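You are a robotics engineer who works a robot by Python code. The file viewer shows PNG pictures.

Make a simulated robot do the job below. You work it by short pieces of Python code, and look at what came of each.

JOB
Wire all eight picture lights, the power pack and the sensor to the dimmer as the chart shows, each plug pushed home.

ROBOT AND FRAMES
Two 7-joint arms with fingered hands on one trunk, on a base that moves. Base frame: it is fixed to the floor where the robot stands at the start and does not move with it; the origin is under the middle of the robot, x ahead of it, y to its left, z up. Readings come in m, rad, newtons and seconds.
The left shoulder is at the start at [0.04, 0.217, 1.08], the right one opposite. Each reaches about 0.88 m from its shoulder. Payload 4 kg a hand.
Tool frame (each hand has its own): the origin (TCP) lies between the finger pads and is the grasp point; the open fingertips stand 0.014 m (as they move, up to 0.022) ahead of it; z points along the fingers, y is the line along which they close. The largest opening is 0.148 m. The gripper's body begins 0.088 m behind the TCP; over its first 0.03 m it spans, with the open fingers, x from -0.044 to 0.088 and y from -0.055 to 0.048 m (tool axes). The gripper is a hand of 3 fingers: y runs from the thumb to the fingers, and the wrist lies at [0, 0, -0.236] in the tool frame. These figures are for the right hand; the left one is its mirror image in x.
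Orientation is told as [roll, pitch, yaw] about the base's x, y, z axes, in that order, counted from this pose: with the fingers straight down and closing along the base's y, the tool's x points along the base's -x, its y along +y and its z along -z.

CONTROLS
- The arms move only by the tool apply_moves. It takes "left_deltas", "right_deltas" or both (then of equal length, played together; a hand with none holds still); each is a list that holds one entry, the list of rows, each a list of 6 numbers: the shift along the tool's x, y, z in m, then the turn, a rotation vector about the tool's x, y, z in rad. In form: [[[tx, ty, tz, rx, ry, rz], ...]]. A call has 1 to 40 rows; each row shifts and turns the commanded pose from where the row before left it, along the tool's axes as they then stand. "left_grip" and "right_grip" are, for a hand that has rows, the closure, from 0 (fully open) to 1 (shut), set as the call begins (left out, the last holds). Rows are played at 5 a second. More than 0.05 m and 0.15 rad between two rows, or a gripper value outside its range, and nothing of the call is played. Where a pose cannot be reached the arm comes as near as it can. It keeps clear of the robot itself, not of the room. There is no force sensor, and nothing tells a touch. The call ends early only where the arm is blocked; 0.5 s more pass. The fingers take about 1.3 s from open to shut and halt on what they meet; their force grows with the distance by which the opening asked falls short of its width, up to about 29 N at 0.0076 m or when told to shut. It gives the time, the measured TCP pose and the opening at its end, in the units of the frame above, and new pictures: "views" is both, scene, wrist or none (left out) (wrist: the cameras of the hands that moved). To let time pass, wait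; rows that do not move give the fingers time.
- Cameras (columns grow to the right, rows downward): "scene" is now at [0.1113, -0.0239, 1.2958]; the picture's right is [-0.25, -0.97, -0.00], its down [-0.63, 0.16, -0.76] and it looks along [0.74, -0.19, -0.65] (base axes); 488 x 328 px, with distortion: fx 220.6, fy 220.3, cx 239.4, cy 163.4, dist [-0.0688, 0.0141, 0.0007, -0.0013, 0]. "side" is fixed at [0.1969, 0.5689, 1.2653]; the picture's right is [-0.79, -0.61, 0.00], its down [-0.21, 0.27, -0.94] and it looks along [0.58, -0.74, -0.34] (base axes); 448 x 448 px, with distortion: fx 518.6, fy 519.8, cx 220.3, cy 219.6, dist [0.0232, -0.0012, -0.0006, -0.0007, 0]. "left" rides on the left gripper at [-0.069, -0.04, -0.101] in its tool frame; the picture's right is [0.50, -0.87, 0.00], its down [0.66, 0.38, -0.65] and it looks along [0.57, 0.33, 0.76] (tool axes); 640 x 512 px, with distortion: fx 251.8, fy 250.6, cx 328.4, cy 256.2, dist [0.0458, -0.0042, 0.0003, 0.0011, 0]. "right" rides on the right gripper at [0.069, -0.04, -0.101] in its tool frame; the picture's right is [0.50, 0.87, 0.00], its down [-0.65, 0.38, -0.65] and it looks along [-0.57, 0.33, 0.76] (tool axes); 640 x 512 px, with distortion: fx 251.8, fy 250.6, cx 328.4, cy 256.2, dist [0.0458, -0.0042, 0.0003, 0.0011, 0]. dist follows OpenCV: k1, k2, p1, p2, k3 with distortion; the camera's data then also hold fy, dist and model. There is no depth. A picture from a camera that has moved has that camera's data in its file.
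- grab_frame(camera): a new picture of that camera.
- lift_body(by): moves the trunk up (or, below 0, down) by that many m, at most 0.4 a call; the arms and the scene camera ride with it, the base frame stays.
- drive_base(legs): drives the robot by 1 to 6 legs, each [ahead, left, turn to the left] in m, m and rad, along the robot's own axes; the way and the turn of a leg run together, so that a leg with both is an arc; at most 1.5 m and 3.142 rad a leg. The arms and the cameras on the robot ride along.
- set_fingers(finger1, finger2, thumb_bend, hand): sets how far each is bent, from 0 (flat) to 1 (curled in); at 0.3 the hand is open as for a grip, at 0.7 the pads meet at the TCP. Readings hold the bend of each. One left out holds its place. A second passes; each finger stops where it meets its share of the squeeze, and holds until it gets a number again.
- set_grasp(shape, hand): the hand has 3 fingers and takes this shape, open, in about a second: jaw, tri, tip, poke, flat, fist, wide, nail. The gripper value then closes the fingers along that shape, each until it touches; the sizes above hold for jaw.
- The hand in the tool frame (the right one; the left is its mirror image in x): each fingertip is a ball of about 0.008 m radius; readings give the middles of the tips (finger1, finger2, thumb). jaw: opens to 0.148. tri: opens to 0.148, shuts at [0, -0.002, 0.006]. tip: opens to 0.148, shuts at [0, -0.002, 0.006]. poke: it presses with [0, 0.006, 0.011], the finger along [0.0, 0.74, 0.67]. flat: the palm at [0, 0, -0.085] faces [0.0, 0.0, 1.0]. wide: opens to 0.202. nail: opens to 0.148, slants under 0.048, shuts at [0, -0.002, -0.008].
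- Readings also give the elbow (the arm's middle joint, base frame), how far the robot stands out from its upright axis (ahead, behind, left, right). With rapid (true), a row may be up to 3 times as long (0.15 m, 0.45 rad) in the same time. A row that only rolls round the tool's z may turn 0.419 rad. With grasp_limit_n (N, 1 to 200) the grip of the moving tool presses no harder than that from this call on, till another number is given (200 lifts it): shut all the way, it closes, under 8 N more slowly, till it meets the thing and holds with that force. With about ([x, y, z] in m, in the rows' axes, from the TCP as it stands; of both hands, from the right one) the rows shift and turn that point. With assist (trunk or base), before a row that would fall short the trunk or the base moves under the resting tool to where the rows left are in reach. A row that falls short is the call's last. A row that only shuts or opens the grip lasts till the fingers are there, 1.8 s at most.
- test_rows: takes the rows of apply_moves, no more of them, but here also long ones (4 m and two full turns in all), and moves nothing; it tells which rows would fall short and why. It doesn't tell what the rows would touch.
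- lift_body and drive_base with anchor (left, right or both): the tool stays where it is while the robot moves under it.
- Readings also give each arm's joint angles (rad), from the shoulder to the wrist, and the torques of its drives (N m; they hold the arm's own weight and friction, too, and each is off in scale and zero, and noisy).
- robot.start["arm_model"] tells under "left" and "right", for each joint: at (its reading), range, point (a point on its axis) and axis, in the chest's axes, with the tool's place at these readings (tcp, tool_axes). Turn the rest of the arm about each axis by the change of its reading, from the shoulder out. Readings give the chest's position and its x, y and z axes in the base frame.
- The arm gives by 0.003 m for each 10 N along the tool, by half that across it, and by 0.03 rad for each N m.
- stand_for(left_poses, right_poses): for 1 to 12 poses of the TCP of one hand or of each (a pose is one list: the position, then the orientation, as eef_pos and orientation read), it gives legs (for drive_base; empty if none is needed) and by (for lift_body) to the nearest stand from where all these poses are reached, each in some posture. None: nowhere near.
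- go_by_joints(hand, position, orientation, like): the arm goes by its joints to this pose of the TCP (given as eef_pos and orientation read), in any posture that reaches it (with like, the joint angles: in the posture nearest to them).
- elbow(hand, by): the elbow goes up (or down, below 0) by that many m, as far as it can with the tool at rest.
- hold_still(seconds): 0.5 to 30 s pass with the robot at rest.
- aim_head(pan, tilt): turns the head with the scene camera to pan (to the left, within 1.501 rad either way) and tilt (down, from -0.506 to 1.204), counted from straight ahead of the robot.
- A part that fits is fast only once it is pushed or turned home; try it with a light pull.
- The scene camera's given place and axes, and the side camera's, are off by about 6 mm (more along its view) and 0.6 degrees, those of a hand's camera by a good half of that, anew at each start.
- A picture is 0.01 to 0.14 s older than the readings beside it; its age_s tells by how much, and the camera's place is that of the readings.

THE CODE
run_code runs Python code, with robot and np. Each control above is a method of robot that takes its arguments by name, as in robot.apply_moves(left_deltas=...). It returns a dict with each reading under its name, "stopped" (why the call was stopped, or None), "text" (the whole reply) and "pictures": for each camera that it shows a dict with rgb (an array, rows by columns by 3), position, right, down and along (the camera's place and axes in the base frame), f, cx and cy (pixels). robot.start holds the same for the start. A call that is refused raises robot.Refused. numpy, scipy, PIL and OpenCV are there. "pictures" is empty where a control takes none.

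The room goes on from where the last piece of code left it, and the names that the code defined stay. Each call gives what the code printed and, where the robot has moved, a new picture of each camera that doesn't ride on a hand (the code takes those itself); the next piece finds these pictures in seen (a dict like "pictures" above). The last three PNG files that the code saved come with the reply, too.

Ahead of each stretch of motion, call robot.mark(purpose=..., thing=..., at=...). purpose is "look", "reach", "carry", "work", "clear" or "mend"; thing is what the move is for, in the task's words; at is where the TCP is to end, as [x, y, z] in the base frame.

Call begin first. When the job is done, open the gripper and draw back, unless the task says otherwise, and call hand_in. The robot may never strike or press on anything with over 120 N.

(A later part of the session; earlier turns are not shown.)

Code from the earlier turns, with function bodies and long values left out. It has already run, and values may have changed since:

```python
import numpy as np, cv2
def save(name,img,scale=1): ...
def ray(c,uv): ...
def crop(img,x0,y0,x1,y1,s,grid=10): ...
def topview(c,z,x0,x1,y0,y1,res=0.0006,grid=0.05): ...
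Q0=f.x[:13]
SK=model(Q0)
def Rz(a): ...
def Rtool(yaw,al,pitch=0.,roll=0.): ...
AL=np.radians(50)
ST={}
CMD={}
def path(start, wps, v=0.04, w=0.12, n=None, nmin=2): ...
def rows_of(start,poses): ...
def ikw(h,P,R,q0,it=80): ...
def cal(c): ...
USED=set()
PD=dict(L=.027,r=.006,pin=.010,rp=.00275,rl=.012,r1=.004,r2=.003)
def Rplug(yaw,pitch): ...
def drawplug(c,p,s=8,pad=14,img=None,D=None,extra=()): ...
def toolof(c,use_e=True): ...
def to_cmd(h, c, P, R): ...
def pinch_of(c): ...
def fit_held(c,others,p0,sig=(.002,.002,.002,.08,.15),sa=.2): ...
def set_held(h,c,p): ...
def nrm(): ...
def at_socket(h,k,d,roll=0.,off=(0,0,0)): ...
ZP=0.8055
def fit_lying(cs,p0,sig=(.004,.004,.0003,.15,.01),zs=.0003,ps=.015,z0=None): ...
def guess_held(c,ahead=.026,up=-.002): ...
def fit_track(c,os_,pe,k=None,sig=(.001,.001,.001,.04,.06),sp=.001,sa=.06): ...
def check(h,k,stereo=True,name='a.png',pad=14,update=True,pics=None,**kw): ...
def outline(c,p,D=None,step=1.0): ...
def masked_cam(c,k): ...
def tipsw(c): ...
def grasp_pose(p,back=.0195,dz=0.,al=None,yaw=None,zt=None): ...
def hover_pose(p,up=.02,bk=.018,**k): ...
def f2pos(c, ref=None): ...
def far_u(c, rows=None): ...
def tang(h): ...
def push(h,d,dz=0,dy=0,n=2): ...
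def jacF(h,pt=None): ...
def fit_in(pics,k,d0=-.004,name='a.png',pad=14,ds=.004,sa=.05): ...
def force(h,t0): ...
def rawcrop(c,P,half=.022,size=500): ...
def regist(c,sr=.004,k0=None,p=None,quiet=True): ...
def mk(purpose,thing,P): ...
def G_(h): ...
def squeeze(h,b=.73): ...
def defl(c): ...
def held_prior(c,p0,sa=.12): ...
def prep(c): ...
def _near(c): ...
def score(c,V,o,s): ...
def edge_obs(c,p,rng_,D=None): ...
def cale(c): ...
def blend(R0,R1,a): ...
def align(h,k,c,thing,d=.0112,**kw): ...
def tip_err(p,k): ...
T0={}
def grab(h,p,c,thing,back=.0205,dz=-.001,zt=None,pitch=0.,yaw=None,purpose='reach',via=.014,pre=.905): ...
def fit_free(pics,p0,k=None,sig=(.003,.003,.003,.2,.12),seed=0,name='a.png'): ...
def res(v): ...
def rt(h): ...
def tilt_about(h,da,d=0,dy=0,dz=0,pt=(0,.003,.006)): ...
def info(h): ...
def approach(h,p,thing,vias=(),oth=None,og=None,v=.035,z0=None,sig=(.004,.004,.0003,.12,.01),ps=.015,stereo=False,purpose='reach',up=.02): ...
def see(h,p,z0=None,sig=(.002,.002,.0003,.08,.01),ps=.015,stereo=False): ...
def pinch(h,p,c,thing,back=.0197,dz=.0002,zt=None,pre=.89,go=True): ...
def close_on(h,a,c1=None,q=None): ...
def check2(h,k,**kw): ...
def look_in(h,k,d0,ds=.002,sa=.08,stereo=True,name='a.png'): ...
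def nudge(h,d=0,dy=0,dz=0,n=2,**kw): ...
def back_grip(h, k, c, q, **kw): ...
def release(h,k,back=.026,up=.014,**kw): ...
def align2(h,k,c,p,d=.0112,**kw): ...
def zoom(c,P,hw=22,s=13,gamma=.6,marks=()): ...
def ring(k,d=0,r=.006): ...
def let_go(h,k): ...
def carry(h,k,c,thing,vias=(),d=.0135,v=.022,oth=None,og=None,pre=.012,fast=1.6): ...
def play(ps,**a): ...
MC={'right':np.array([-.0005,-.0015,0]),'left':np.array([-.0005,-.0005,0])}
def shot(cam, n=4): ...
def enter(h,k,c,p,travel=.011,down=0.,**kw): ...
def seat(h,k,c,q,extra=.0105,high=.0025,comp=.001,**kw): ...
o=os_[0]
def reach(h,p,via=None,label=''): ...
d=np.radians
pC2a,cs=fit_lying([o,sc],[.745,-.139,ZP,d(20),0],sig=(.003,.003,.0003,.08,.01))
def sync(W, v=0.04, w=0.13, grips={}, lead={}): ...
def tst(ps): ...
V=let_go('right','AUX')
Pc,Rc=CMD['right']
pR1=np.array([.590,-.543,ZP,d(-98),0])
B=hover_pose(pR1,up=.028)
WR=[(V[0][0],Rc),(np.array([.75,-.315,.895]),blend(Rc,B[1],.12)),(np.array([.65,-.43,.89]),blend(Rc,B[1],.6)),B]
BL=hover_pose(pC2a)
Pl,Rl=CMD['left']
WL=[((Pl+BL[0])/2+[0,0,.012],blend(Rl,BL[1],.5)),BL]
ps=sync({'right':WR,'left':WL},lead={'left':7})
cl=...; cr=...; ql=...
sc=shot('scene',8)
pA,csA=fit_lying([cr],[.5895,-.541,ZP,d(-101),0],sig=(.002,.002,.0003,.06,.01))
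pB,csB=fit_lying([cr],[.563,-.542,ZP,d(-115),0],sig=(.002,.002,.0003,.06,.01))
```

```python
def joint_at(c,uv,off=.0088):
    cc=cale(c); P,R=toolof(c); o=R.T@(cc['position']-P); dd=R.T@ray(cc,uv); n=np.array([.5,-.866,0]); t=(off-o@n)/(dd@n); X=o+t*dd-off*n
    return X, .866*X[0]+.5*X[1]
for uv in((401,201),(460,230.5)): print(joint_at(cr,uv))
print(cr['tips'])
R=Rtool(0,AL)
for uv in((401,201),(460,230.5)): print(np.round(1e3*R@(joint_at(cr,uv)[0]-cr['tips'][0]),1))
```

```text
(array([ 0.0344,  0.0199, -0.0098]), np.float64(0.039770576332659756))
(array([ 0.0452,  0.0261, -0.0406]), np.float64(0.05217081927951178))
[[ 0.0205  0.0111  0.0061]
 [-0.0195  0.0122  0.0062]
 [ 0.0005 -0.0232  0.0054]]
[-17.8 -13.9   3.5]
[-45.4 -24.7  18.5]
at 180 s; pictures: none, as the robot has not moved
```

```python
code='''
def pinch_path(h,p,c,back=.0197,dz=.0002,zt=None,n=5):
    P,R=grasp_pose(p,back,dz,zt=zt); Pc,Rc=to_cmd(h,c,P,R); mc=toolof(c,False)[0]-CMD[h][0]; Pc=Pc+[0,0,.5*mc[2]]
    return path(CMD[h],[(Pc+[0,0,.010]-.002*Rz(p[3])[:,0],Rc),(Pc,Rc)],n=n)
def pinch_eval(h,p,zt=None,go=True,name='a.png'):
    c1=regist(shot(h,3)); q,cs1=fit_lying([c1],p,sig=(.0015,.0015,.0003,.06,.01),z0=zt)
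    Pt,Rt=toolof(c1); G=Pt+Rt@[0,.0074,.006]; X=Rz(q[3])[:,0]; a=(q[:3]-G)@X; sd=(q[:3]-G)@Rz(q[3])[:,1]; zz=G[2]-q[2]; dfl=defl(c1)
    print('  %s before squeeze: behind %.1f side %.1f tips above axis %.1f defl %.1f yaw err %.1f'%(h,a*1e3,sd*1e3,zz*1e3,dfl,np.degrees(np.arcsin(Rt[:,0]@X))))
    if not(go and .0178<a<.0218 and abs(sd)<.0022 and -.0012<zz<.0024):
        save(name,drawplug(cs1[0],q,pad=14),.75); print('  NOT squeezed'); return c1,q
    squeeze(h); c2=regist(shot(h,4))
    q2,cs2=fit_held(c2,[],guess_held(c2,a,-.003),sig=(.0015,.0015,.0015,.04,.04),sa=.04); print('  after squeeze: defl',defl(c2)); set_held(h,c2,q2)
    save(name,np.hstack([drawplug(cs1[0],q,pad=14),drawplug(cs2[0],q2,pad=14)]),.6); return c2,q2
def pinch(h,p,c,thing,pre=.89,go=True,name='a.png',**kw):
    ps=pinch_path(h,p,c,**kw); mk('reach',thing,ps[-1][0]); play({h:ps},**{h+'_grip':pre},grasp_limit_n=200); return pinch_eval(h,p,kw.get('zt'),go,name)
def groove_pose(h,p,c,back=.014,press=.002):
    R=Rtool(p[3],AL); G=p[:3]-back*Rz(p[3])[:,0]+[0,0,.0102-press]
    return to_cmd(h,c,G-R@[0,.005,.006],R)
'''
exec(code); open('lib.py','a').write(code)
Gp=groove_pose('right',pA,cr)
psR=path(CMD['right'],[(Gp[0]+[0,0,.012],Gp[1]),Gp],n=5)
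psL=pinch_path('left',ql,cl)
mk('reach','plugs for ports 8 and 4',Gp[0])
play({'right':psR,'left':psL},right_grip=.97,left_grip=.89,grasp_limit_n=200)
cr=regist(shot('right',3)); print(defl(cr),rt('right'),pinch_of(cr)[0]-pA[:3])
save('b.png',drawplug(cale(cr),pA,pad=40))
cl,ql=pinch_eval('left',ql)
```

```text
right t=181.9 m-c [-0.6 -1.6 -0.3] q [ 1.65  0.61 -2.3   1.96  2.13 -2.23  0.79]
  left t=181.9 m-c [0.9 0.4 0.5] q [ 1.32 -0.01 -1.88  1.72  1.51 -2.41  0.01]
   right  dropped [] e [0. 0. 0. 0. 0. 0.]
1.8 r [6.  7.2] t [1.8 1.1] z [2.3 3.9] [0.0037 0.0156 0.0136]
   left p3,p4 dropped [] e [ 0.2 -0.  -0.3  0.1  0.5  0. ]
   edges [114] sd mm [0.29 0.09 0.28] deg [0.4 0.6]
front [ 0.7423 -0.1403  0.8056] yaw 24.7 pitch 0.0
  left before squeeze: behind 20.7 side 1.8 tips above axis 0.9 defl 2.1 yaw err 0.7
   tips [[-11.3, 3.6, 7.2], [12.1, 4.6, 5.7], [-0.3, -16.7, 5.8]]
   left p3,p4 dropped [] e [ 0.2  0.1  0.5 -0.8  0.2 -0.6]
   edges [97] sd mm [0.52 0.15 0.54] deg [0.6 0.9]
front [ 0.7454 -0.1392  0.8044] yaw 25.8 pitch 1.0 | ahead 21.8 side -0.9 up -3.7 | alpha 48.9 yaw-in-hand -0.3
  after squeeze: defl 3.8
at 183 s; pictures: scene, side, b.png, a.png
```

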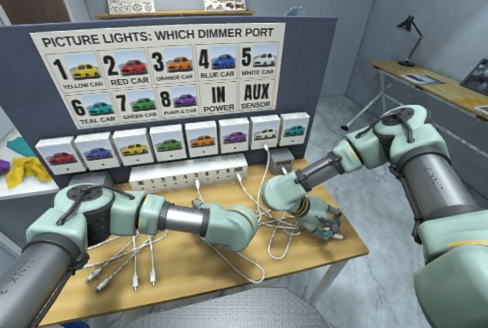

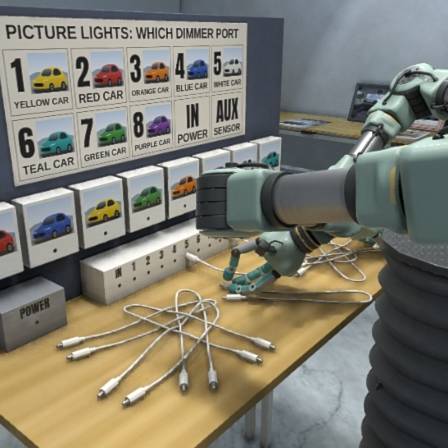

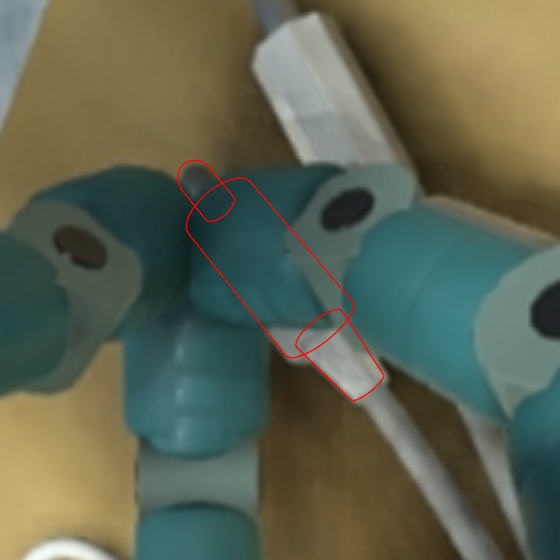

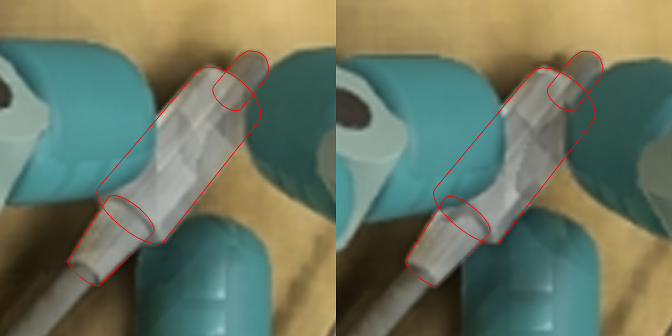

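```python
def carry_wps(h,k,c,vias=(),d=.0135,pre=.012):
    B=to_cmd(h,c,*at_socket(h,k,d)); mc=toolof(c,False)[0]-CMD[h][0]; B=(B[0]+mc-MC[h],B[1]); Pc,Rc=CMD[h]
    return [(np.array(P,float),blend(Rc,B[1],a) if np.isscalar(a) else a) for P,a in vias]+[(B[0]-pre*nrm(),B[1]),B]
MC['left']=np.array([.0003,.0012,-.0005])
Pl,Rl=CMD['left']; WL=carry_wps('left','p4',cl,vias=[(Pl+[.006,.003,.018],.1)])
Pc,Rc=CMD['right']; sh=.026*Rz(pA[3])[:,1]
psL=path(CMD['left'],WL,.02); psR=path(CMD['right'],[(Pc+sh,Rc)],n=len(psL))
mk('carry','plug to port 4; slide the port 8 plug clear of its twin',WL[-1][0]); play({'left':psL,'right':psR})
cr=regist(shot('right',3)); pA2=pA.copy(); pA2[:3]+=sh; save('b.png',drawplug(cale(cr),pA2,pad=40))
cl,pl,os_=check2('left','p4',stereo=False)
```

```text
left t=185.6 m-c [ 0.8  0.9 -0.8] q [ 1.4   0.27 -1.82  1.72  0.93 -1.58 -0.96]
  right t=185.6 m-c [-0.6 -2.2 -2. ] q [ 1.63  0.61 -2.27  1.87  2.12 -2.24  0.7 ]
   right  dropped [] e [0. 0. 0. 0. 0. 0.]
   left p2,p3,p4,p6,p7,p8,orange,purple dropped [] e [ 0.3 -0.9 -0.3  1.7  1.1  0.1]
 expected   front vs p4: depth -13.5 side -0.3 up -2.0 | tip side -0.3 up -2.1 | yaw 0.3 pitch -0.2
   edges [102] sd mm [0.42 0.37 0.58] deg [0.8 1.1]
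   ahead 22.2 side -1.3 up -3.2 | alpha 49.6 yaw-in-hand -0.8
 seen       front vs p4: depth -14.0 side 0.2 up -2.4 | tip side 0.3 up -2.5 | yaw 0.8 pitch -0.9
  defl 3.7
   edges [101] sd mm [0.41 0.37 0.57] deg [0.7 1. ]
front [ 0.848  -0.1263  0.8264] yaw -0.4 pitch -0.5 | ahead 22.5 side -0.9 up -3.8 | alpha 49.2 yaw-in-hand -1.2
 own only   front vs p4: depth -13.7 side -0.1 up -2.8 | tip side 0.1 up -2.9 | yaw 1.1 pitch -0.5
at 186 s; pictures: scene, side, b.png, a.png
```

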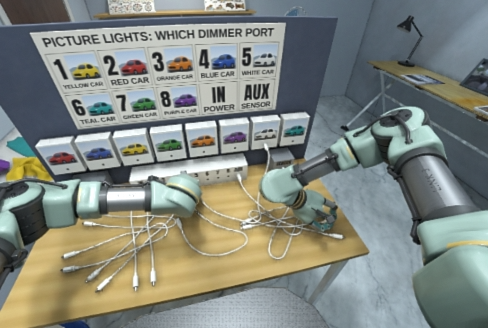

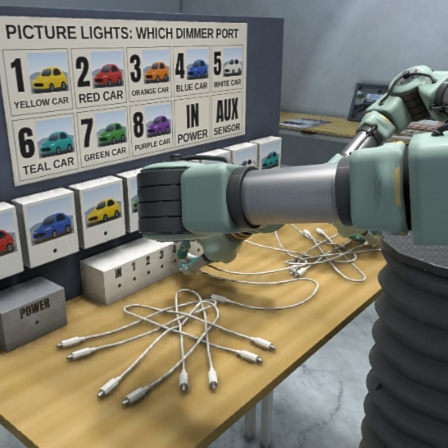

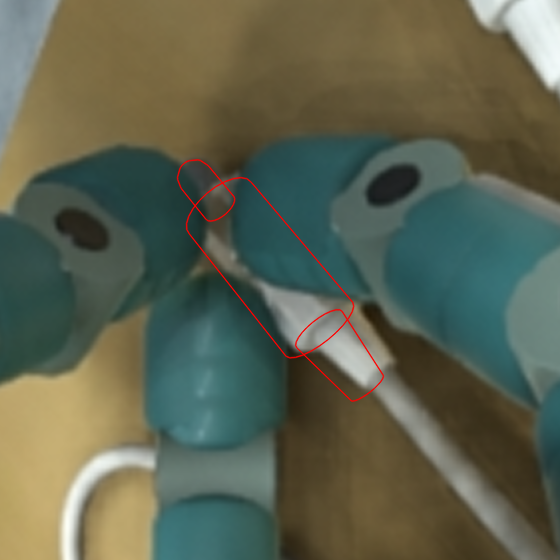

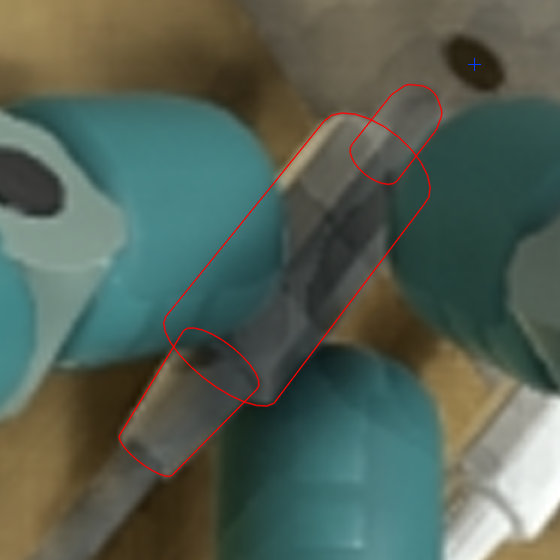

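```python
Pc,Rc=CMD['right']; E=Pc+[0,0,.008]-.007*Rz(pA[3])[:,0]; mk('reach','plug for port 8',E-[0,0,.014])
play({'right':path(CMD['right'],[(Pc+[0,0,.005],Rc),(E,Rc)],n=3)},right_grip=.83)
cr,qa=see('right',pA2,sig=(.002,.002,.0003,.08,.01))
```

```text
right t=187.1 m-c [ 0.5 -1.7 -1.9] q [ 1.66  0.59 -2.28  1.88  2.14 -2.24  0.71]
   right  dropped [] e [0. 0. 0. 0. 0. 0.]
   edges [118] sd mm [0.17 0.26 0.3 ] deg [0.4 0.7]
front [ 0.6197 -0.5422  0.8057] yaw -88.5 pitch 0.2
at 187 s; pictures: scene, side, a.png
```

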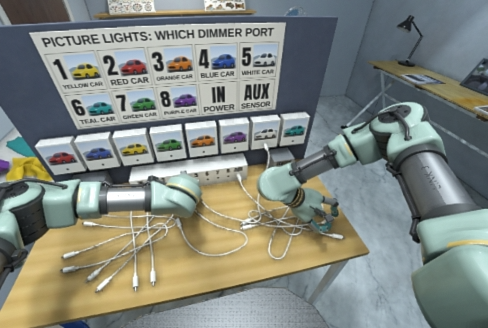

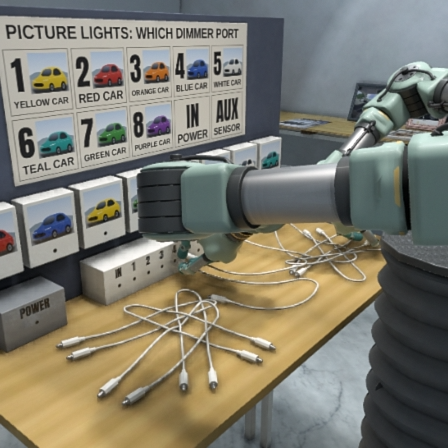

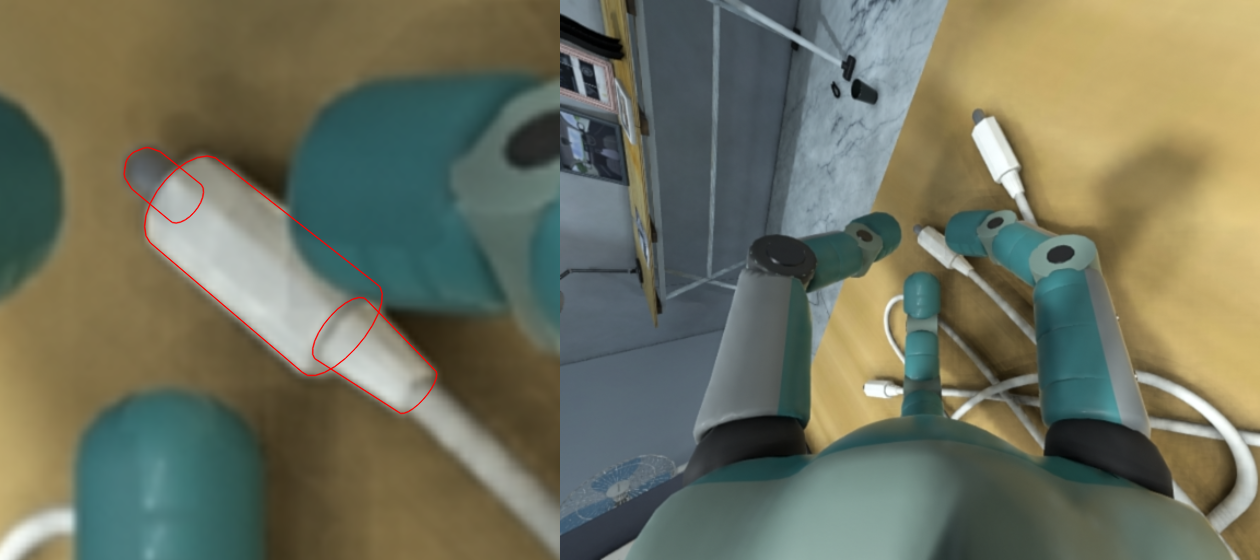

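```python
cr,qa=pinch('right',qa,cr,'plug for port 8',n=4)
```

```text
right t=188.4 m-c [ 0.6 -0.7  1.8] q [ 1.61  0.62 -2.27  1.98  1.99 -2.27  0.7 ]
   right teal dropped [] e [ 1.   0.3  0.6  0.3  2.  -1.3]
   edges [98] sd mm [0.19 0.21 0.29] deg [0.4 0.7]
front [ 0.6188 -0.541   0.8055] yaw -88.5 pitch -0.3
  right before squeeze: behind 20.2 side -0.7 tips above axis 0.1 defl 1.8 yaw err 0.0
   tips [[9.9, 3.4, 6.2], [-10.4, 3.6, 5.9], [-0.8, -16.1, 6.5]]
   right teal dropped [] e [-0.1  0.2 -0.2 -0.5 -0.4 -0.2]
   edges [82] sd mm [0.39 0.44 0.62] deg [0.7 1.1]
front [ 0.6193 -0.5457  0.8045] yaw -89.0 pitch 0.6 | ahead 21.1 side 0.0 up -2.6 | alpha 49.5 yaw-in-hand 0.5
  after squeeze: defl 4.6
at 189 s; pictures: scene, side, a.png
```

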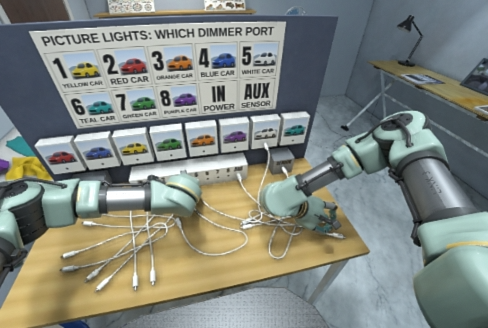

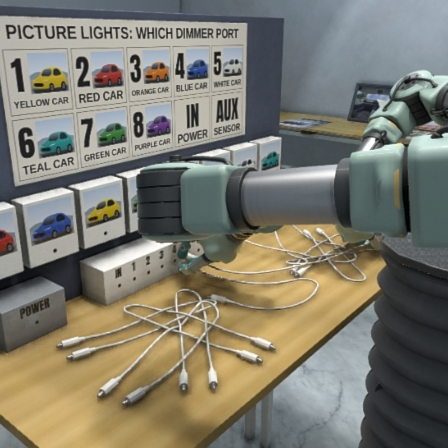

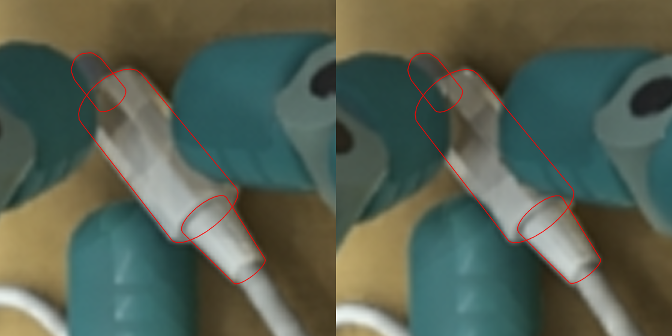

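```python
Pc,Rc=CMD['right']
WR=carry_wps('right','p8',cr,vias=[(Pc+[.004,.002,.03],.03),([.675,-.47,.895],.45),([.725,-.35,.905],.85),([.765,-.278,.868],1.)])
ps={'right':path(CMD['right'],WR,.03,.12)}
if tst(ps):
    mk('carry','plug to port 8',WR[-1][0]); play(ps)
    cr,pr_,os_=check2('right','p8',name='a.png'); cl,pl,os2=check2('left','p4',name='b.png')
```

```text
19 rows: every row is in reach
right fingertips at the last pose, as now bent (base frame): [[0.824, -0.282, 0.831], [0.825, -0.26, 0.831], [0.837, -0.271, 0.846]]
  right t=193.9 m-c [-0.4 -1.8  0.5] q [ 1.43  0.52 -1.9   1.88  0.83 -1.5  -0.95]
   right p6,p8,red,blue,yellow,green,orange dropped [] e [-0.7 -0.2  0.5 -0.7  0.6  1.9]
   left p2,p3,p4,p6,p7,p8,orange,purple dropped [] e [ 0.3 -0.9 -0.4  1.4  1.   0.1]
 expected   front vs p8: depth -14.0 side 0.8 up -0.7 | tip side 0.7 up -0.6 | yaw -0.1 pitch 0.6
   edges [89, 59] sd mm [0.12 0.1  0.1 ] deg [0.4 0.6]
   ahead 20.8 side -0.3 up -3.3 | alpha 51.2 yaw-in-hand -1.4
 seen       front vs p8: depth -14.9 side 0.9 up -3.6 | tip side 1.2 up -3.8 | yaw 1.8 pitch -1.1
  defl 1.8
   edges [89] sd mm [0.49 0.4  0.66] deg [0.7 1.1]
front [ 0.8433 -0.2692  0.8256] yaw 0.9 pitch -2.0 | ahead 20.9 side -0.1 up -3.0 | alpha 52.1 yaw-in-hand -2.0
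 own only   front vs p8: depth -14.8 side 0.9 up -3.6 | tip side 1.3 up -4.0 | yaw 2.4 pitch -2.0
   left p2,p3,p4,p6,p7,p8,orange,purple dropped [] e [ 0.3 -0.9 -0.4  1.4  1.   0.1]
   right p6,p8,red,blue,yellow,green,orange dropped [] e [-0.7 -0.2  0.5 -0.7  0.5  1.8]
 expected   front vs p4: depth -14.0 side 0.1 up -2.5 | tip side 0.2 up -2.7 | yaw 0.8 pitch -0.9
   edges [105, 52] sd mm [0.14 0.1  0.14] deg [0.6 0.9]
   ahead 21.7 side -1.6 up -2.9 | alpha 49.3 yaw-in-hand -1.2
 seen       front vs p4: depth -14.6 side 0.5 up -2.0 | tip side 0.7 up -2.1 | yaw 1.1 pitch -0.5
  defl 3.6
   edges [103] sd mm [0.42 0.37 0.58] deg [0.7 1. ]
front [ 0.8479 -0.1263  0.8262] yaw -0.1 pitch -0.2 | ahead 22.5 side -0.9 up -4.0 | alpha 48.9 yaw-in-hand -1.4
 own only   front vs p4: depth -13.8 side -0.1 up -3.0 | tip side 0.1 up -3.0 | yaw 1.4 pitch -0.2
at 194 s; pictures: scene, side, a.png, b.png
```

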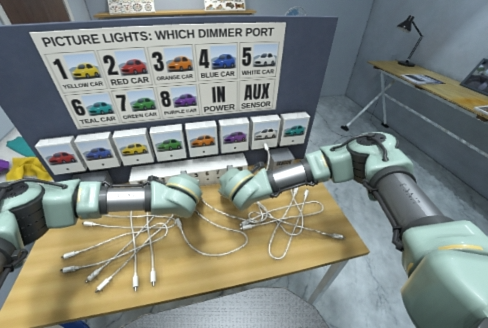

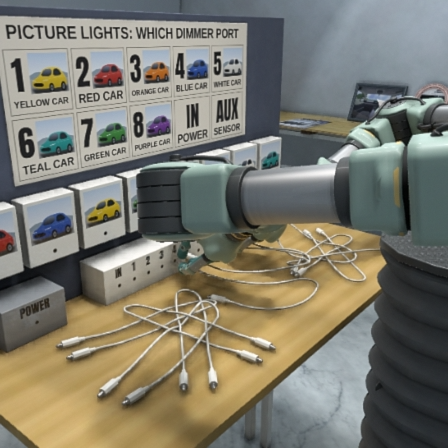

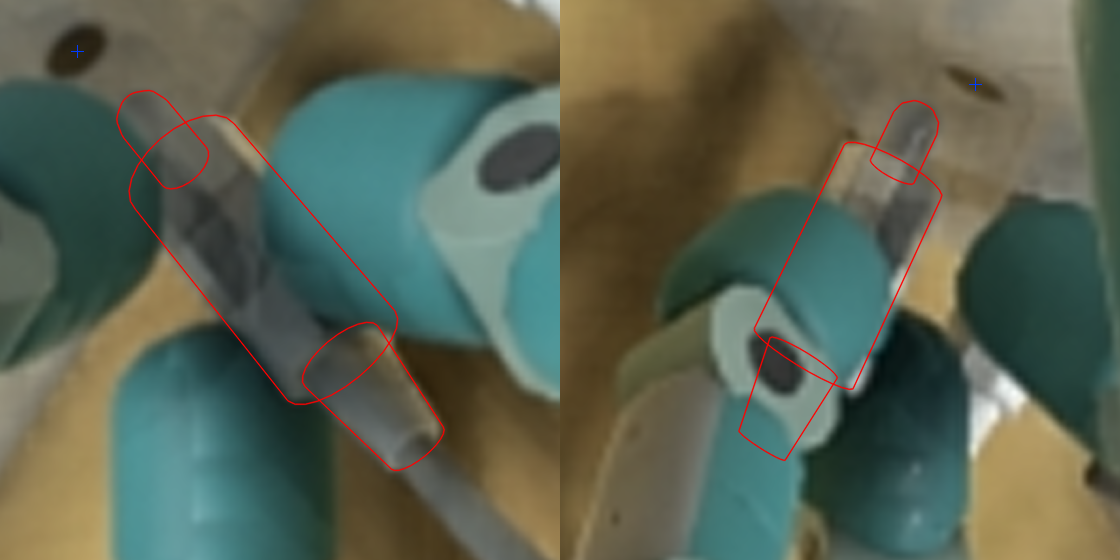

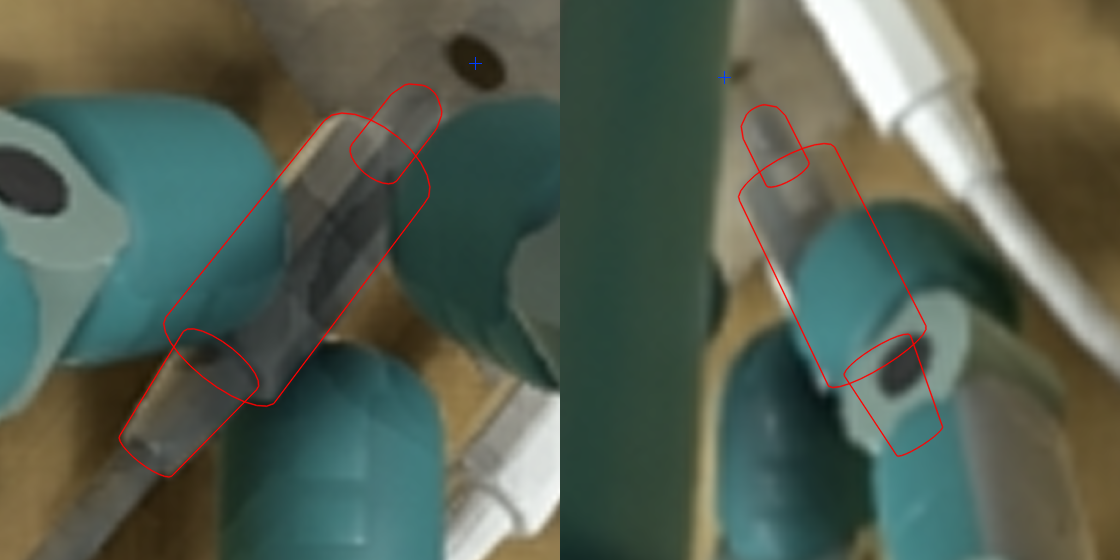

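```python
print('left free far_u',far_u(o))
SIDE={'left':-.0013,'right':.0002}
def held_prior(c,p0,sa=.12):
    G,R=pinch_of(c); s0=SIDE[c['cam']]
    def pr(v):
        X=Rplug(v[3],v[4])[:,0]; d=v[:3]-G; a=d@X; e=d-a*X; up=np.cross(R[:,0],X)
        return np.array([(e@R[:,0]-s0)/.0005,(e@up+.003)/.0012,(a-.0205)/.003,(v[3]-p0[3])/sa,(v[4]-p0[4])/sa])
    return pr
def align_path(h,k,c,p,d=.0115):
    set_held(h,c,p); return path(CMD[h],[to_cmd(h,c,*at_socket(h,k,d))],n=2)
set_held('left',cl,pl); set_held('right',cr,pr_)
ps={'left':align_path('left','p4',cl,pl),'right':align_path('right','p8',cr,pr_)}
mk('work','line the plugs up with ports 4 and 8',ps['right'][-1][0]); play(ps)
cr,pr_,os_=check2('right','p8',name='a.png'); cl,pl,os2=check2('left','p4',name='b.png')
```

```text
left free far_u [np.float64(330.9), np.float64(330.7)]
  left t=194.6 m-c [ 0.2 -0.3 -2. ] q [ 1.4   0.28 -1.83  1.72  0.91 -1.56 -0.98]
  right t=194.6 m-c [-0.2 -2.2 -0.7] q [ 1.43  0.51 -1.9   1.87  0.83 -1.52 -0.92]
   right p4,p6,red,blue,yellow,green,orange,purple dropped ['p8'] e [-1.  -0.7  0.4 -1.1  0.1 -1.2]
   left p2,p3,p4,p6,p7,p8,orange,purple dropped [] e [ 0.5  0.1  0.2 -0.4  0.1  0.4]
 expected   front vs p8: depth -11.1 side -1.0 up -0.1 | tip side -1.0 up -0.2 | yaw 0.3 pitch -0.4
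   edges [78, 44] sd mm [0.24 0.12 0.11] deg [0.4 0.6]
   ahead 20.8 side -0.4 up -3.4 | alpha 50.8 yaw-in-hand -1.0
 seen       front vs p8: depth -11.1 side -1.1 up -0.1 | tip side -1.1 up -0.1 | yaw -0.1 pitch 0.0
  defl 1.8
   edges [85] sd mm [0.44 0.32 0.53] deg [0.7 1.1]
front [ 0.8468 -0.2716  0.8297] yaw -1.1 pitch -0.3 | ahead 20.7 side 0.0 up -2.7 | alpha 51.2 yaw-in-hand -1.4
 own only   front vs p8: depth -11.2 side -1.4 up 0.4 | tip side -1.3 up 0.4 | yaw 0.4 pitch -0.3
   left p2,p3,p4,p6,p7,p8,orange,purple dropped [] e [ 0.5  0.   0.3 -0.5  0.5  0.7]
   right p4,p6,red,blue,yellow,green,orange,purple dropped ['p8'] e [-0.9 -0.6  0.4 -0.8 -0.2 -1.3]
 expected   front vs p4: depth -11.7 side -0.9 up -1.1 | tip side -0.9 up -1.1 | yaw 0.0 pitch -0.0
   edges [92, 45] sd mm [0.19 0.12 0.15] deg [0.7 1. ]
   ahead 21.7 side -1.8 up -2.6 | alpha 49.9 yaw-in-hand -0.8
 seen       front vs p4: depth -11.7 side -0.9 up -1.1 | tip side -1.0 up -1.2 | yaw -0.4 pitch -0.7
  defl 3.7
   edges [102] sd mm [0.38 0.34 0.48] deg [0.7 1. ]
front [ 0.8505 -0.1274  0.8286] yaw -1.6 pitch 1.2 | ahead 22.1 side -1.4 up -2.9 | alpha 48.1 yaw-in-hand -1.1
 own only   front vs p4: depth -11.2 side -1.1 up -0.6 | tip side -1.1 up -0.4 | yaw -0.1 pitch 1.2
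at 195 s; pictures: scene, side, a.png, b.png
```

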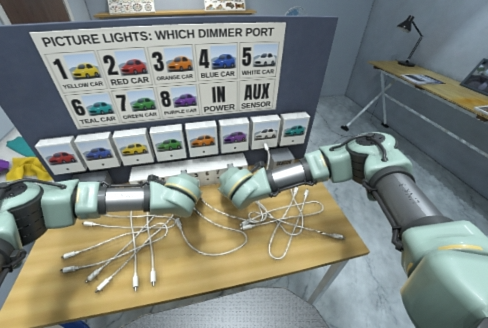

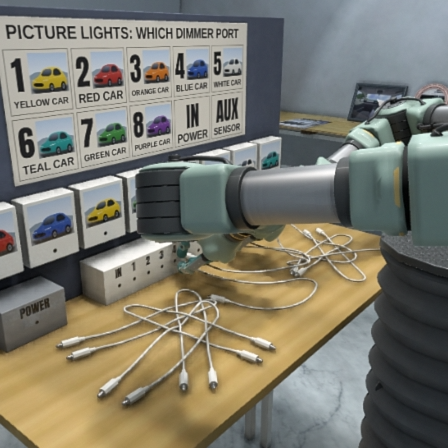

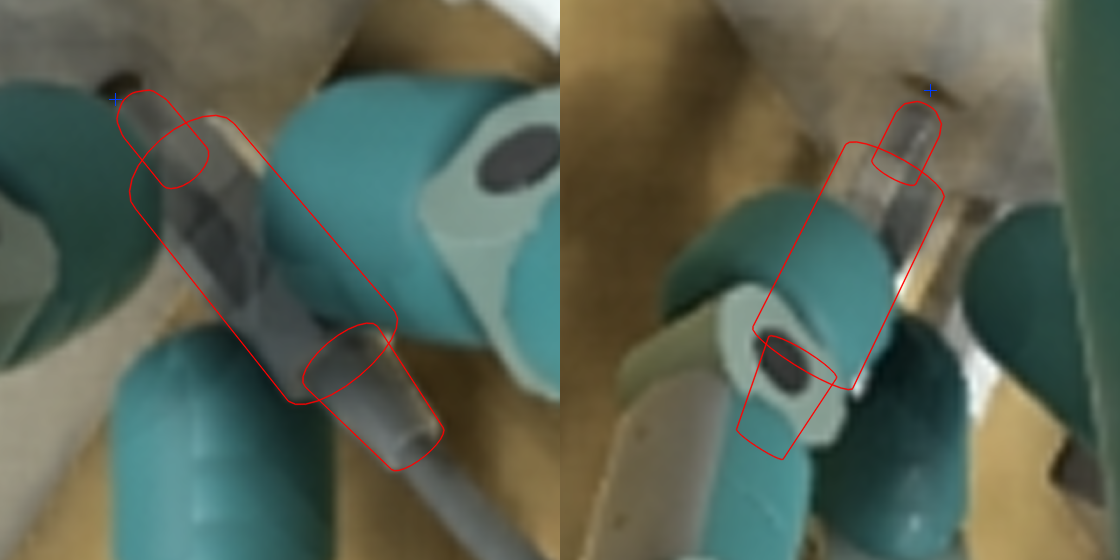

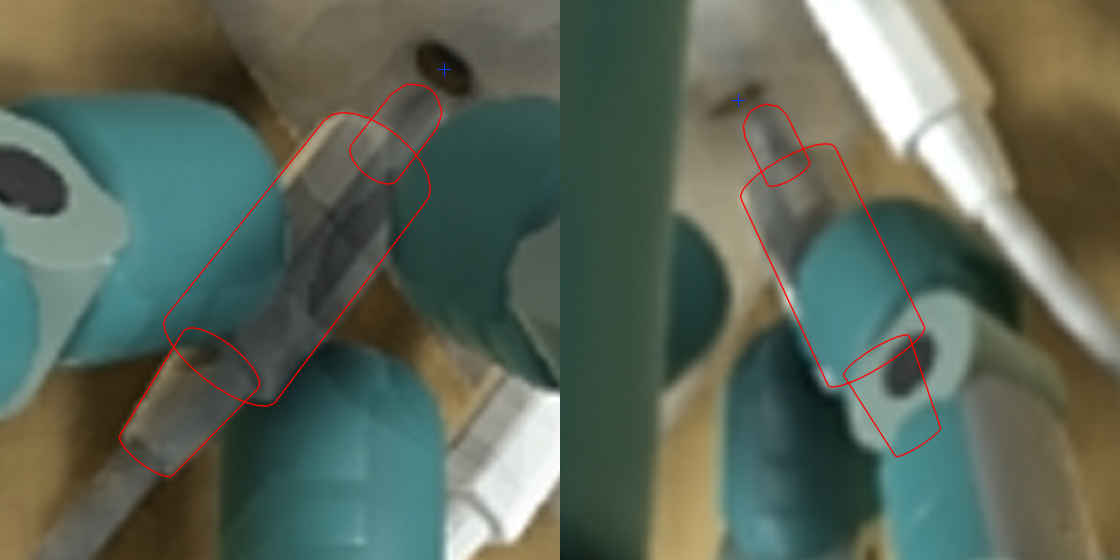

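```python
code='''
def enter_path(h,k,c,p,travel=.011,down=0.):
    set_held(h,c,p); e=tip_err(p,k); d0=PD['pin']-e[0]; T0[h]=np.array(ST[h+'_joint torques'])
    A,R=to_cmd(h,c,*at_socket(h,k,max(d0-.0006,PD['pin']+.0012))); Z,_=to_cmd(h,c,*at_socket(h,k,PD['pin'])); E=Z+nrm()*travel-[0,0,down]
    return [(A,R)]+[(A+(E-A)*a-np.array([0,0,-down])*(a-a*a),R) for a in(.06,.18,.36,.58,.8,.95,1.)]
def back_path(h,k,c,q):
    Pc,Rc=CMD[h]; Pt,Rt=toolof(c); Pm=toolof(c,False)[0]; dep=(q[:3]-SK[k])@nrm(); B=Rz(Q0[3])
    Gt=SK[k]+(dep-.0325)*nrm()+[0,0,-.0012]; dd=Gt-(Pt+Rt@[0,.003,.006]); mc=B.T@(Pm-Pc); m0=B.T@MC[h]
    E=Pc+dd+B@[mc[0]-m0[0],(mc[1]-m0[1])*.5,(mc[2]-m0[2])*.7]; A=Pc+nrm()*(mc[0]-.0015)
    return [(A,Rc),(A,Rc)]+[(A+(E-A)*a,Rc) for a in(.25,.6,.88,1.)]
def seat_path(h,k,c,q,extra=.0095,high=.002,comp=.0005):
    dep=(q[:3]-SK[k])@nrm(); Pt,Rt=toolof(c); B=Rz(Q0[3]); g=B.T@(Pt+Rt@[SIDE[h],.0022,.005]-SK[k]); print('  pinch point vs socket',np.round(g*1e3,1))
    Pc,Rc=CMD[h]; T0[h]=np.array(ST[h+'_joint torques'])
    A=Pc+B@[max(0,(dep-.031)-g[0])+.0005,-g[1]*.8,high-g[2]]; E=A+B@[0,0,comp]; E=E+nrm()*((-.031-g[0])+extra-(A-Pc)@nrm())
    return [(Pc+(A-Pc)*.6,Rc),(A,Rc)]+[(A+(E-A)*a,Rc) for a in(.15,.4,.65,.87,1.)]
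def look_seat(h,k,name='a.png',stereo=True):
    r=look_in(h,k,-.0005,name=None,stereo=stereo); print('  ',rt(h),'pinch',np.round(1e3*Rz(Q0[3]).T@(pinch_of(r[0])[0]-SK[k]),1))
    save(name,np.hstack([zoom(x,SK[k]-.012*nrm(),*((30,10) if i==0 else (20,15)),marks=[ring(k)]) for i,x in enumerate([r[0]]+r[2])]),.8); return r
'''
exec(code); open('lib.py','a').write(code)
ps={'left':enter_path('left','p4',cl,pl),'right':enter_path('right','p8',cr,pr_,travel=.0095)}
mk('work','start the plugs into ports 4 and 8',ps['right'][-1][0]); play(ps); USED|={'p4','p8'}
cr,qr,_=look_in('right','p8',-.0058,name='a.png'); cl,ql,_=look_in('left','p4',-.0056,name='b.png')
```

```text
left t=196.5 m-c [-1.5  1.8  0.1] q [ 1.4   0.28 -1.82  1.68  0.89 -1.52 -1.01]
  right t=196.5 m-c [-2.7 -0.5 -0.8] q [ 1.43  0.5  -1.89  1.83  0.83 -1.49 -0.95]
   right p6,blue,yellow,green,orange,purple dropped [] e [ 0.  -0.4 -0.3  1.6 -1.7  1. ]
   left p2,p3,p6,p7,orange,purple dropped [] e [-0.   0.1  0.7  0.4  0.  -0.5]
   edges [79, 31] sd mm [0.19 0.14 0.19] deg [0.5 0.9]
   front vs p8: depth -5.4 side -0.0 up -0.9 | tip side 0.1 up -0.3 | yaw 0.5 pitch 3.3
  defl 0.5 ahead 18.7 side -0.2 up -3.3 | alpha 47.3 yaw-in-hand -1.6 F 5.7 thumb gap 3.3
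   left p2,p3,p6,p7,orange,purple dropped [] e [-0.   0.1  0.7  0.5  0.  -0.5]
   right p6,blue,yellow,green,orange,purple dropped [] e [ 0.  -0.4 -0.3  1.7 -1.7  1. ]
   edges [77, 33] sd mm [0.18 0.16 0.2 ] deg [0.7 1.1]
   front vs p4: depth -5.8 side 0.1 up -0.9 | tip side 0.0 up 0.2 | yaw -0.6 pitch 6.4
  defl 1.3 ahead 16.3 side -1.5 up -7.2 | alpha 43.5 yaw-in-hand -0.6 F 2.7 thumb gap 0.9
at 196 s; pictures: scene, side, a.png, b.png
```

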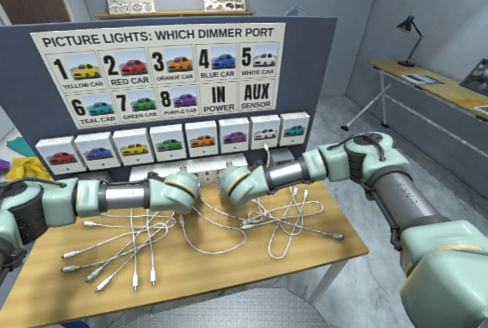

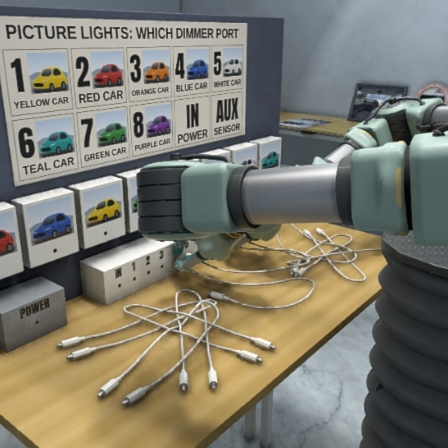

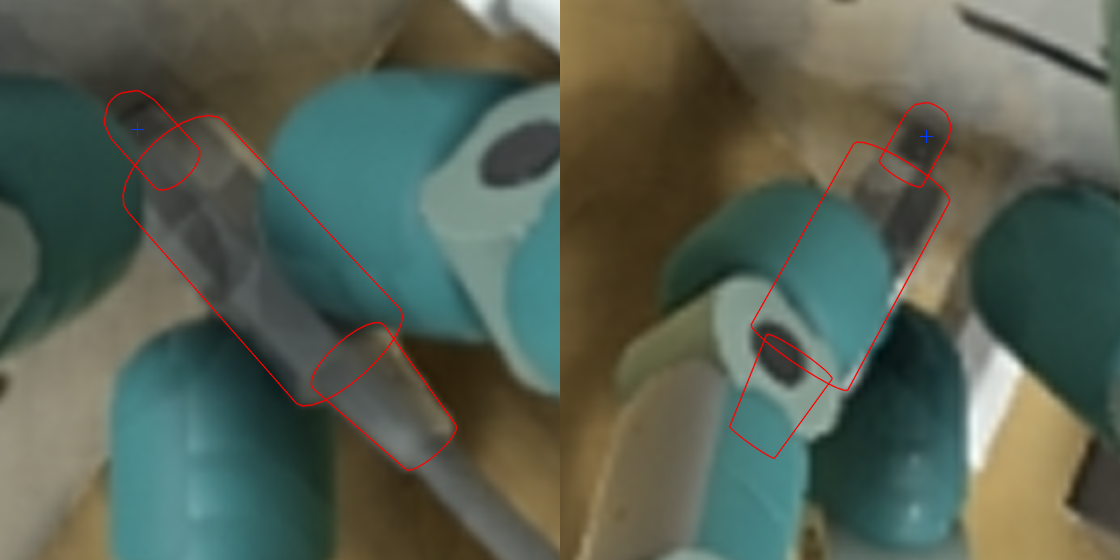

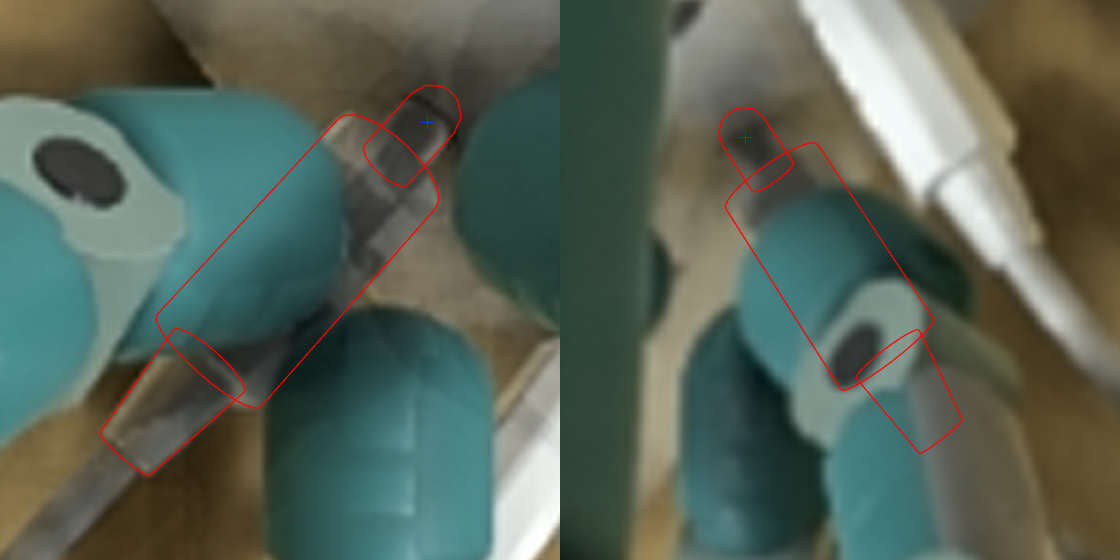

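```python
ps={'left':back_path('left','p4',cl,ql),'right':back_path('right','p8',cr,qr)}
mk('work','grip behind the shoulders of the plugs in ports 4 and 8',ps['right'][-1][0]); play(ps,left_grip=.85,right_grip=.85,grasp_limit_n=200)
cr,qr,_=look_in('right','p8',-.0054,sa=.12,name='a.png'); cl,ql,_=look_in('left','p4',-.0056,sa=.12,name='b.png')
```

```text
left t=198.2 m-c [ 0.7  1.6 -0.4] q [ 1.38  0.29 -1.83  1.74  0.88 -1.58 -0.96]
  right t=198.2 m-c [ 0.8 -2.7 -0.8] q [ 1.4   0.51 -1.9   1.88  0.81 -1.55 -0.9 ]
   right p6,red,blue,yellow,green,orange dropped [] e [ 0.3 -0.9 -0.2 -1.3  0.4 -1. ]
   left p2,p3,p7,purple dropped [] e [ 0.  -0.7  0.7  1.   0.4 -0.8]
   edges [93, 88] sd mm [0.15 0.11 0.13] deg [0.3 0.4]
   front vs p8: depth -5.2 side -0.4 up -1.0 | tip side -0.1 up -0.4 | yaw 1.8 pitch 3.5
  defl 0.0 ahead 38.3 side 1.9 up 5.0 | alpha 47.5 yaw-in-hand -3.0 F -0.5 thumb gap 16.9
   left p2,p3,p7,purple dropped [] e [ 0.  -0.7  0.7  0.9  0.4 -0.8]
   right p6,red,blue,yellow,green,orange dropped [] e [ 0.3 -0.9 -0.2 -1.3  0.4 -1. ]
   edges [102, 57] sd mm [0.17 0.14 0.21] deg [0.5 0.7]
   front vs p4: depth -5.7 side 0.0 up -1.0 | tip side 0.1 up 0.1 | yaw 0.2 pitch 6.7
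  defl 1.0 ahead 37.0 side 1.0 up 2.0 | alpha 43.4 yaw-in-hand -1.3 F -1.1 thumb gap 16.7
at 198 s; pictures: scene, side, a.png, b.png
```

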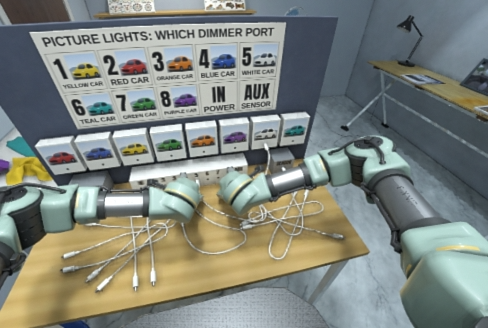

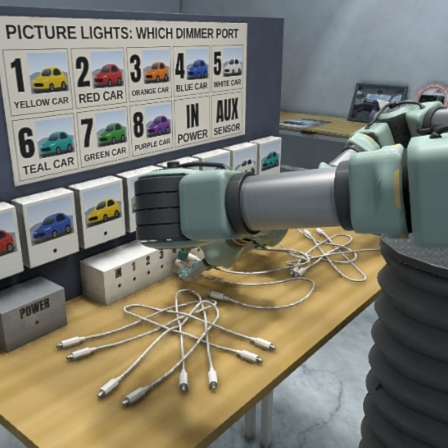

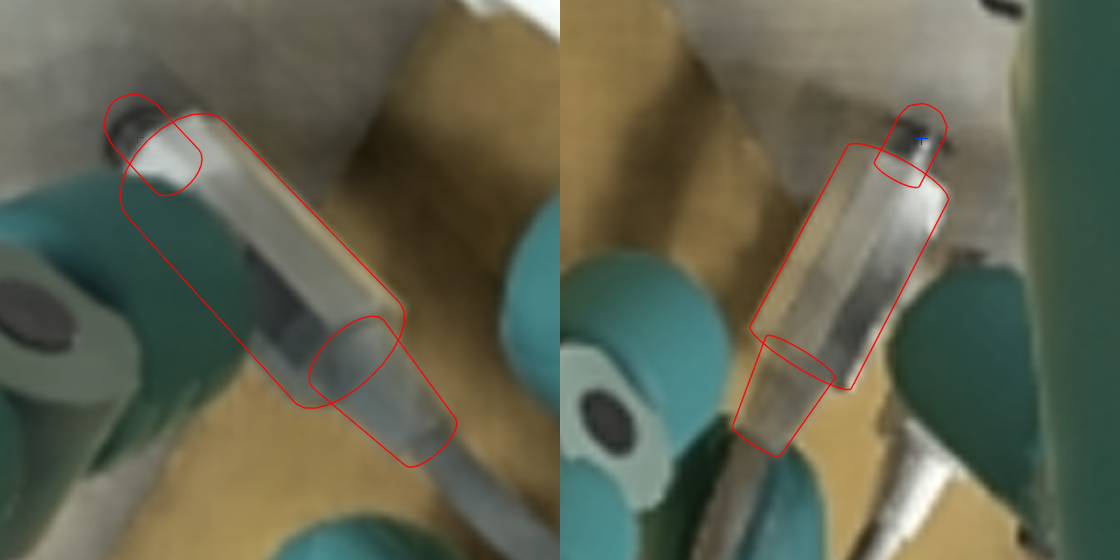

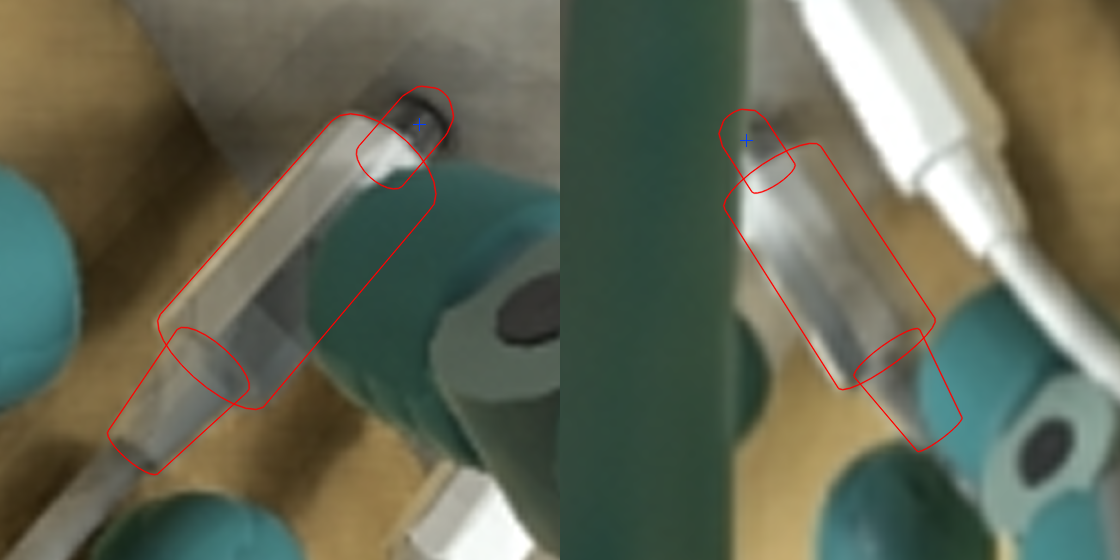

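```python
ps={'left':seat_path('left','p4',cl,ql,high=.001,comp=-.0005),'right':seat_path('right','p8',cr,qr)}
mk('work','push the plugs home in ports 4 and 8',ps['right'][-1][0]); squeeze('left'); squeeze('right'); play(ps)
cr,qr,_=look_seat('right','p8','a.png'); cl,ql,_=look_seat('left','p4','b.png')
```

```text
pinch point vs socket [-38.6   1.6  -1.2]
  pinch point vs socket [-39.    0.4  -1.4]
   tips [[-7.8, 2.6, 5.5], [7.0, 3.6, 5.3], [0.3, -18.4, 6.0]]
   tips [[7.4, 2.8, 4.7], [-7.1, 3.2, 4.5], [0.2, -19.0, 6.0]]
  left t=202.8 m-c [-11.6  -0.   -2.4] q [ 1.38  0.27 -1.83  1.69  0.89 -1.52 -1.01]
  right t=202.8 m-c [-8.5 -1.  -1.2] q [ 1.42  0.5  -1.89  1.83  0.82 -1.48 -0.95]
   right p6,red,blue,yellow,green,orange dropped [] e [ 1.5 -0.7 -1.  -1.5  0.7  0.5]
   left p2,p3,p6,p7,purple dropped [] e [-1.  -0.4  1.1  0.8  1.  -1.4]
   edges [56, 53] sd mm [0.29 0.16 0.19] deg [0.6 0.8]
   front vs p8: depth 0.4 side -0.2 up 0.0 | tip side -0.3 up 0.1 | yaw -0.5 pitch 0.6
  defl 5.7 ahead 33.5 side 0.6 up 2.5 | alpha 49.8 yaw-in-hand -0.5 F 17.6 thumb gap 6.9
   r [10.7  9.8] t [-3.4 -3.6] z [6.3 4.9] pinch [-33.1   0.7  -2.9]
   left p2,p3,p6,p7,purple dropped [] e [-1.  -0.4  1.1  0.8  1.  -1.4]
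   right p6,red,blue,yellow,green,orange dropped [] e [ 1.5 -0.7 -1.  -1.5  0.7  0.5]
   edges [34, 30] sd mm [0.4  0.16 0.21] deg [0.9 1.1]
   front vs p4: depth -0.3 side 0.0 up 0.1 | tip side 0.0 up -0.0 | yaw 0.2 pitch -0.6
  defl 11.0 ahead 29.9 side -0.9 up -4.3 | alpha 49.8 yaw-in-hand -1.5 F 21.9 thumb gap 9.7
   r [7.9 3.5] t [8.  6.6] z [3.2 1.4] pinch [-30.2  -1.    4.8]
at 203 s; pictures: scene, side, a.png, b.png
```

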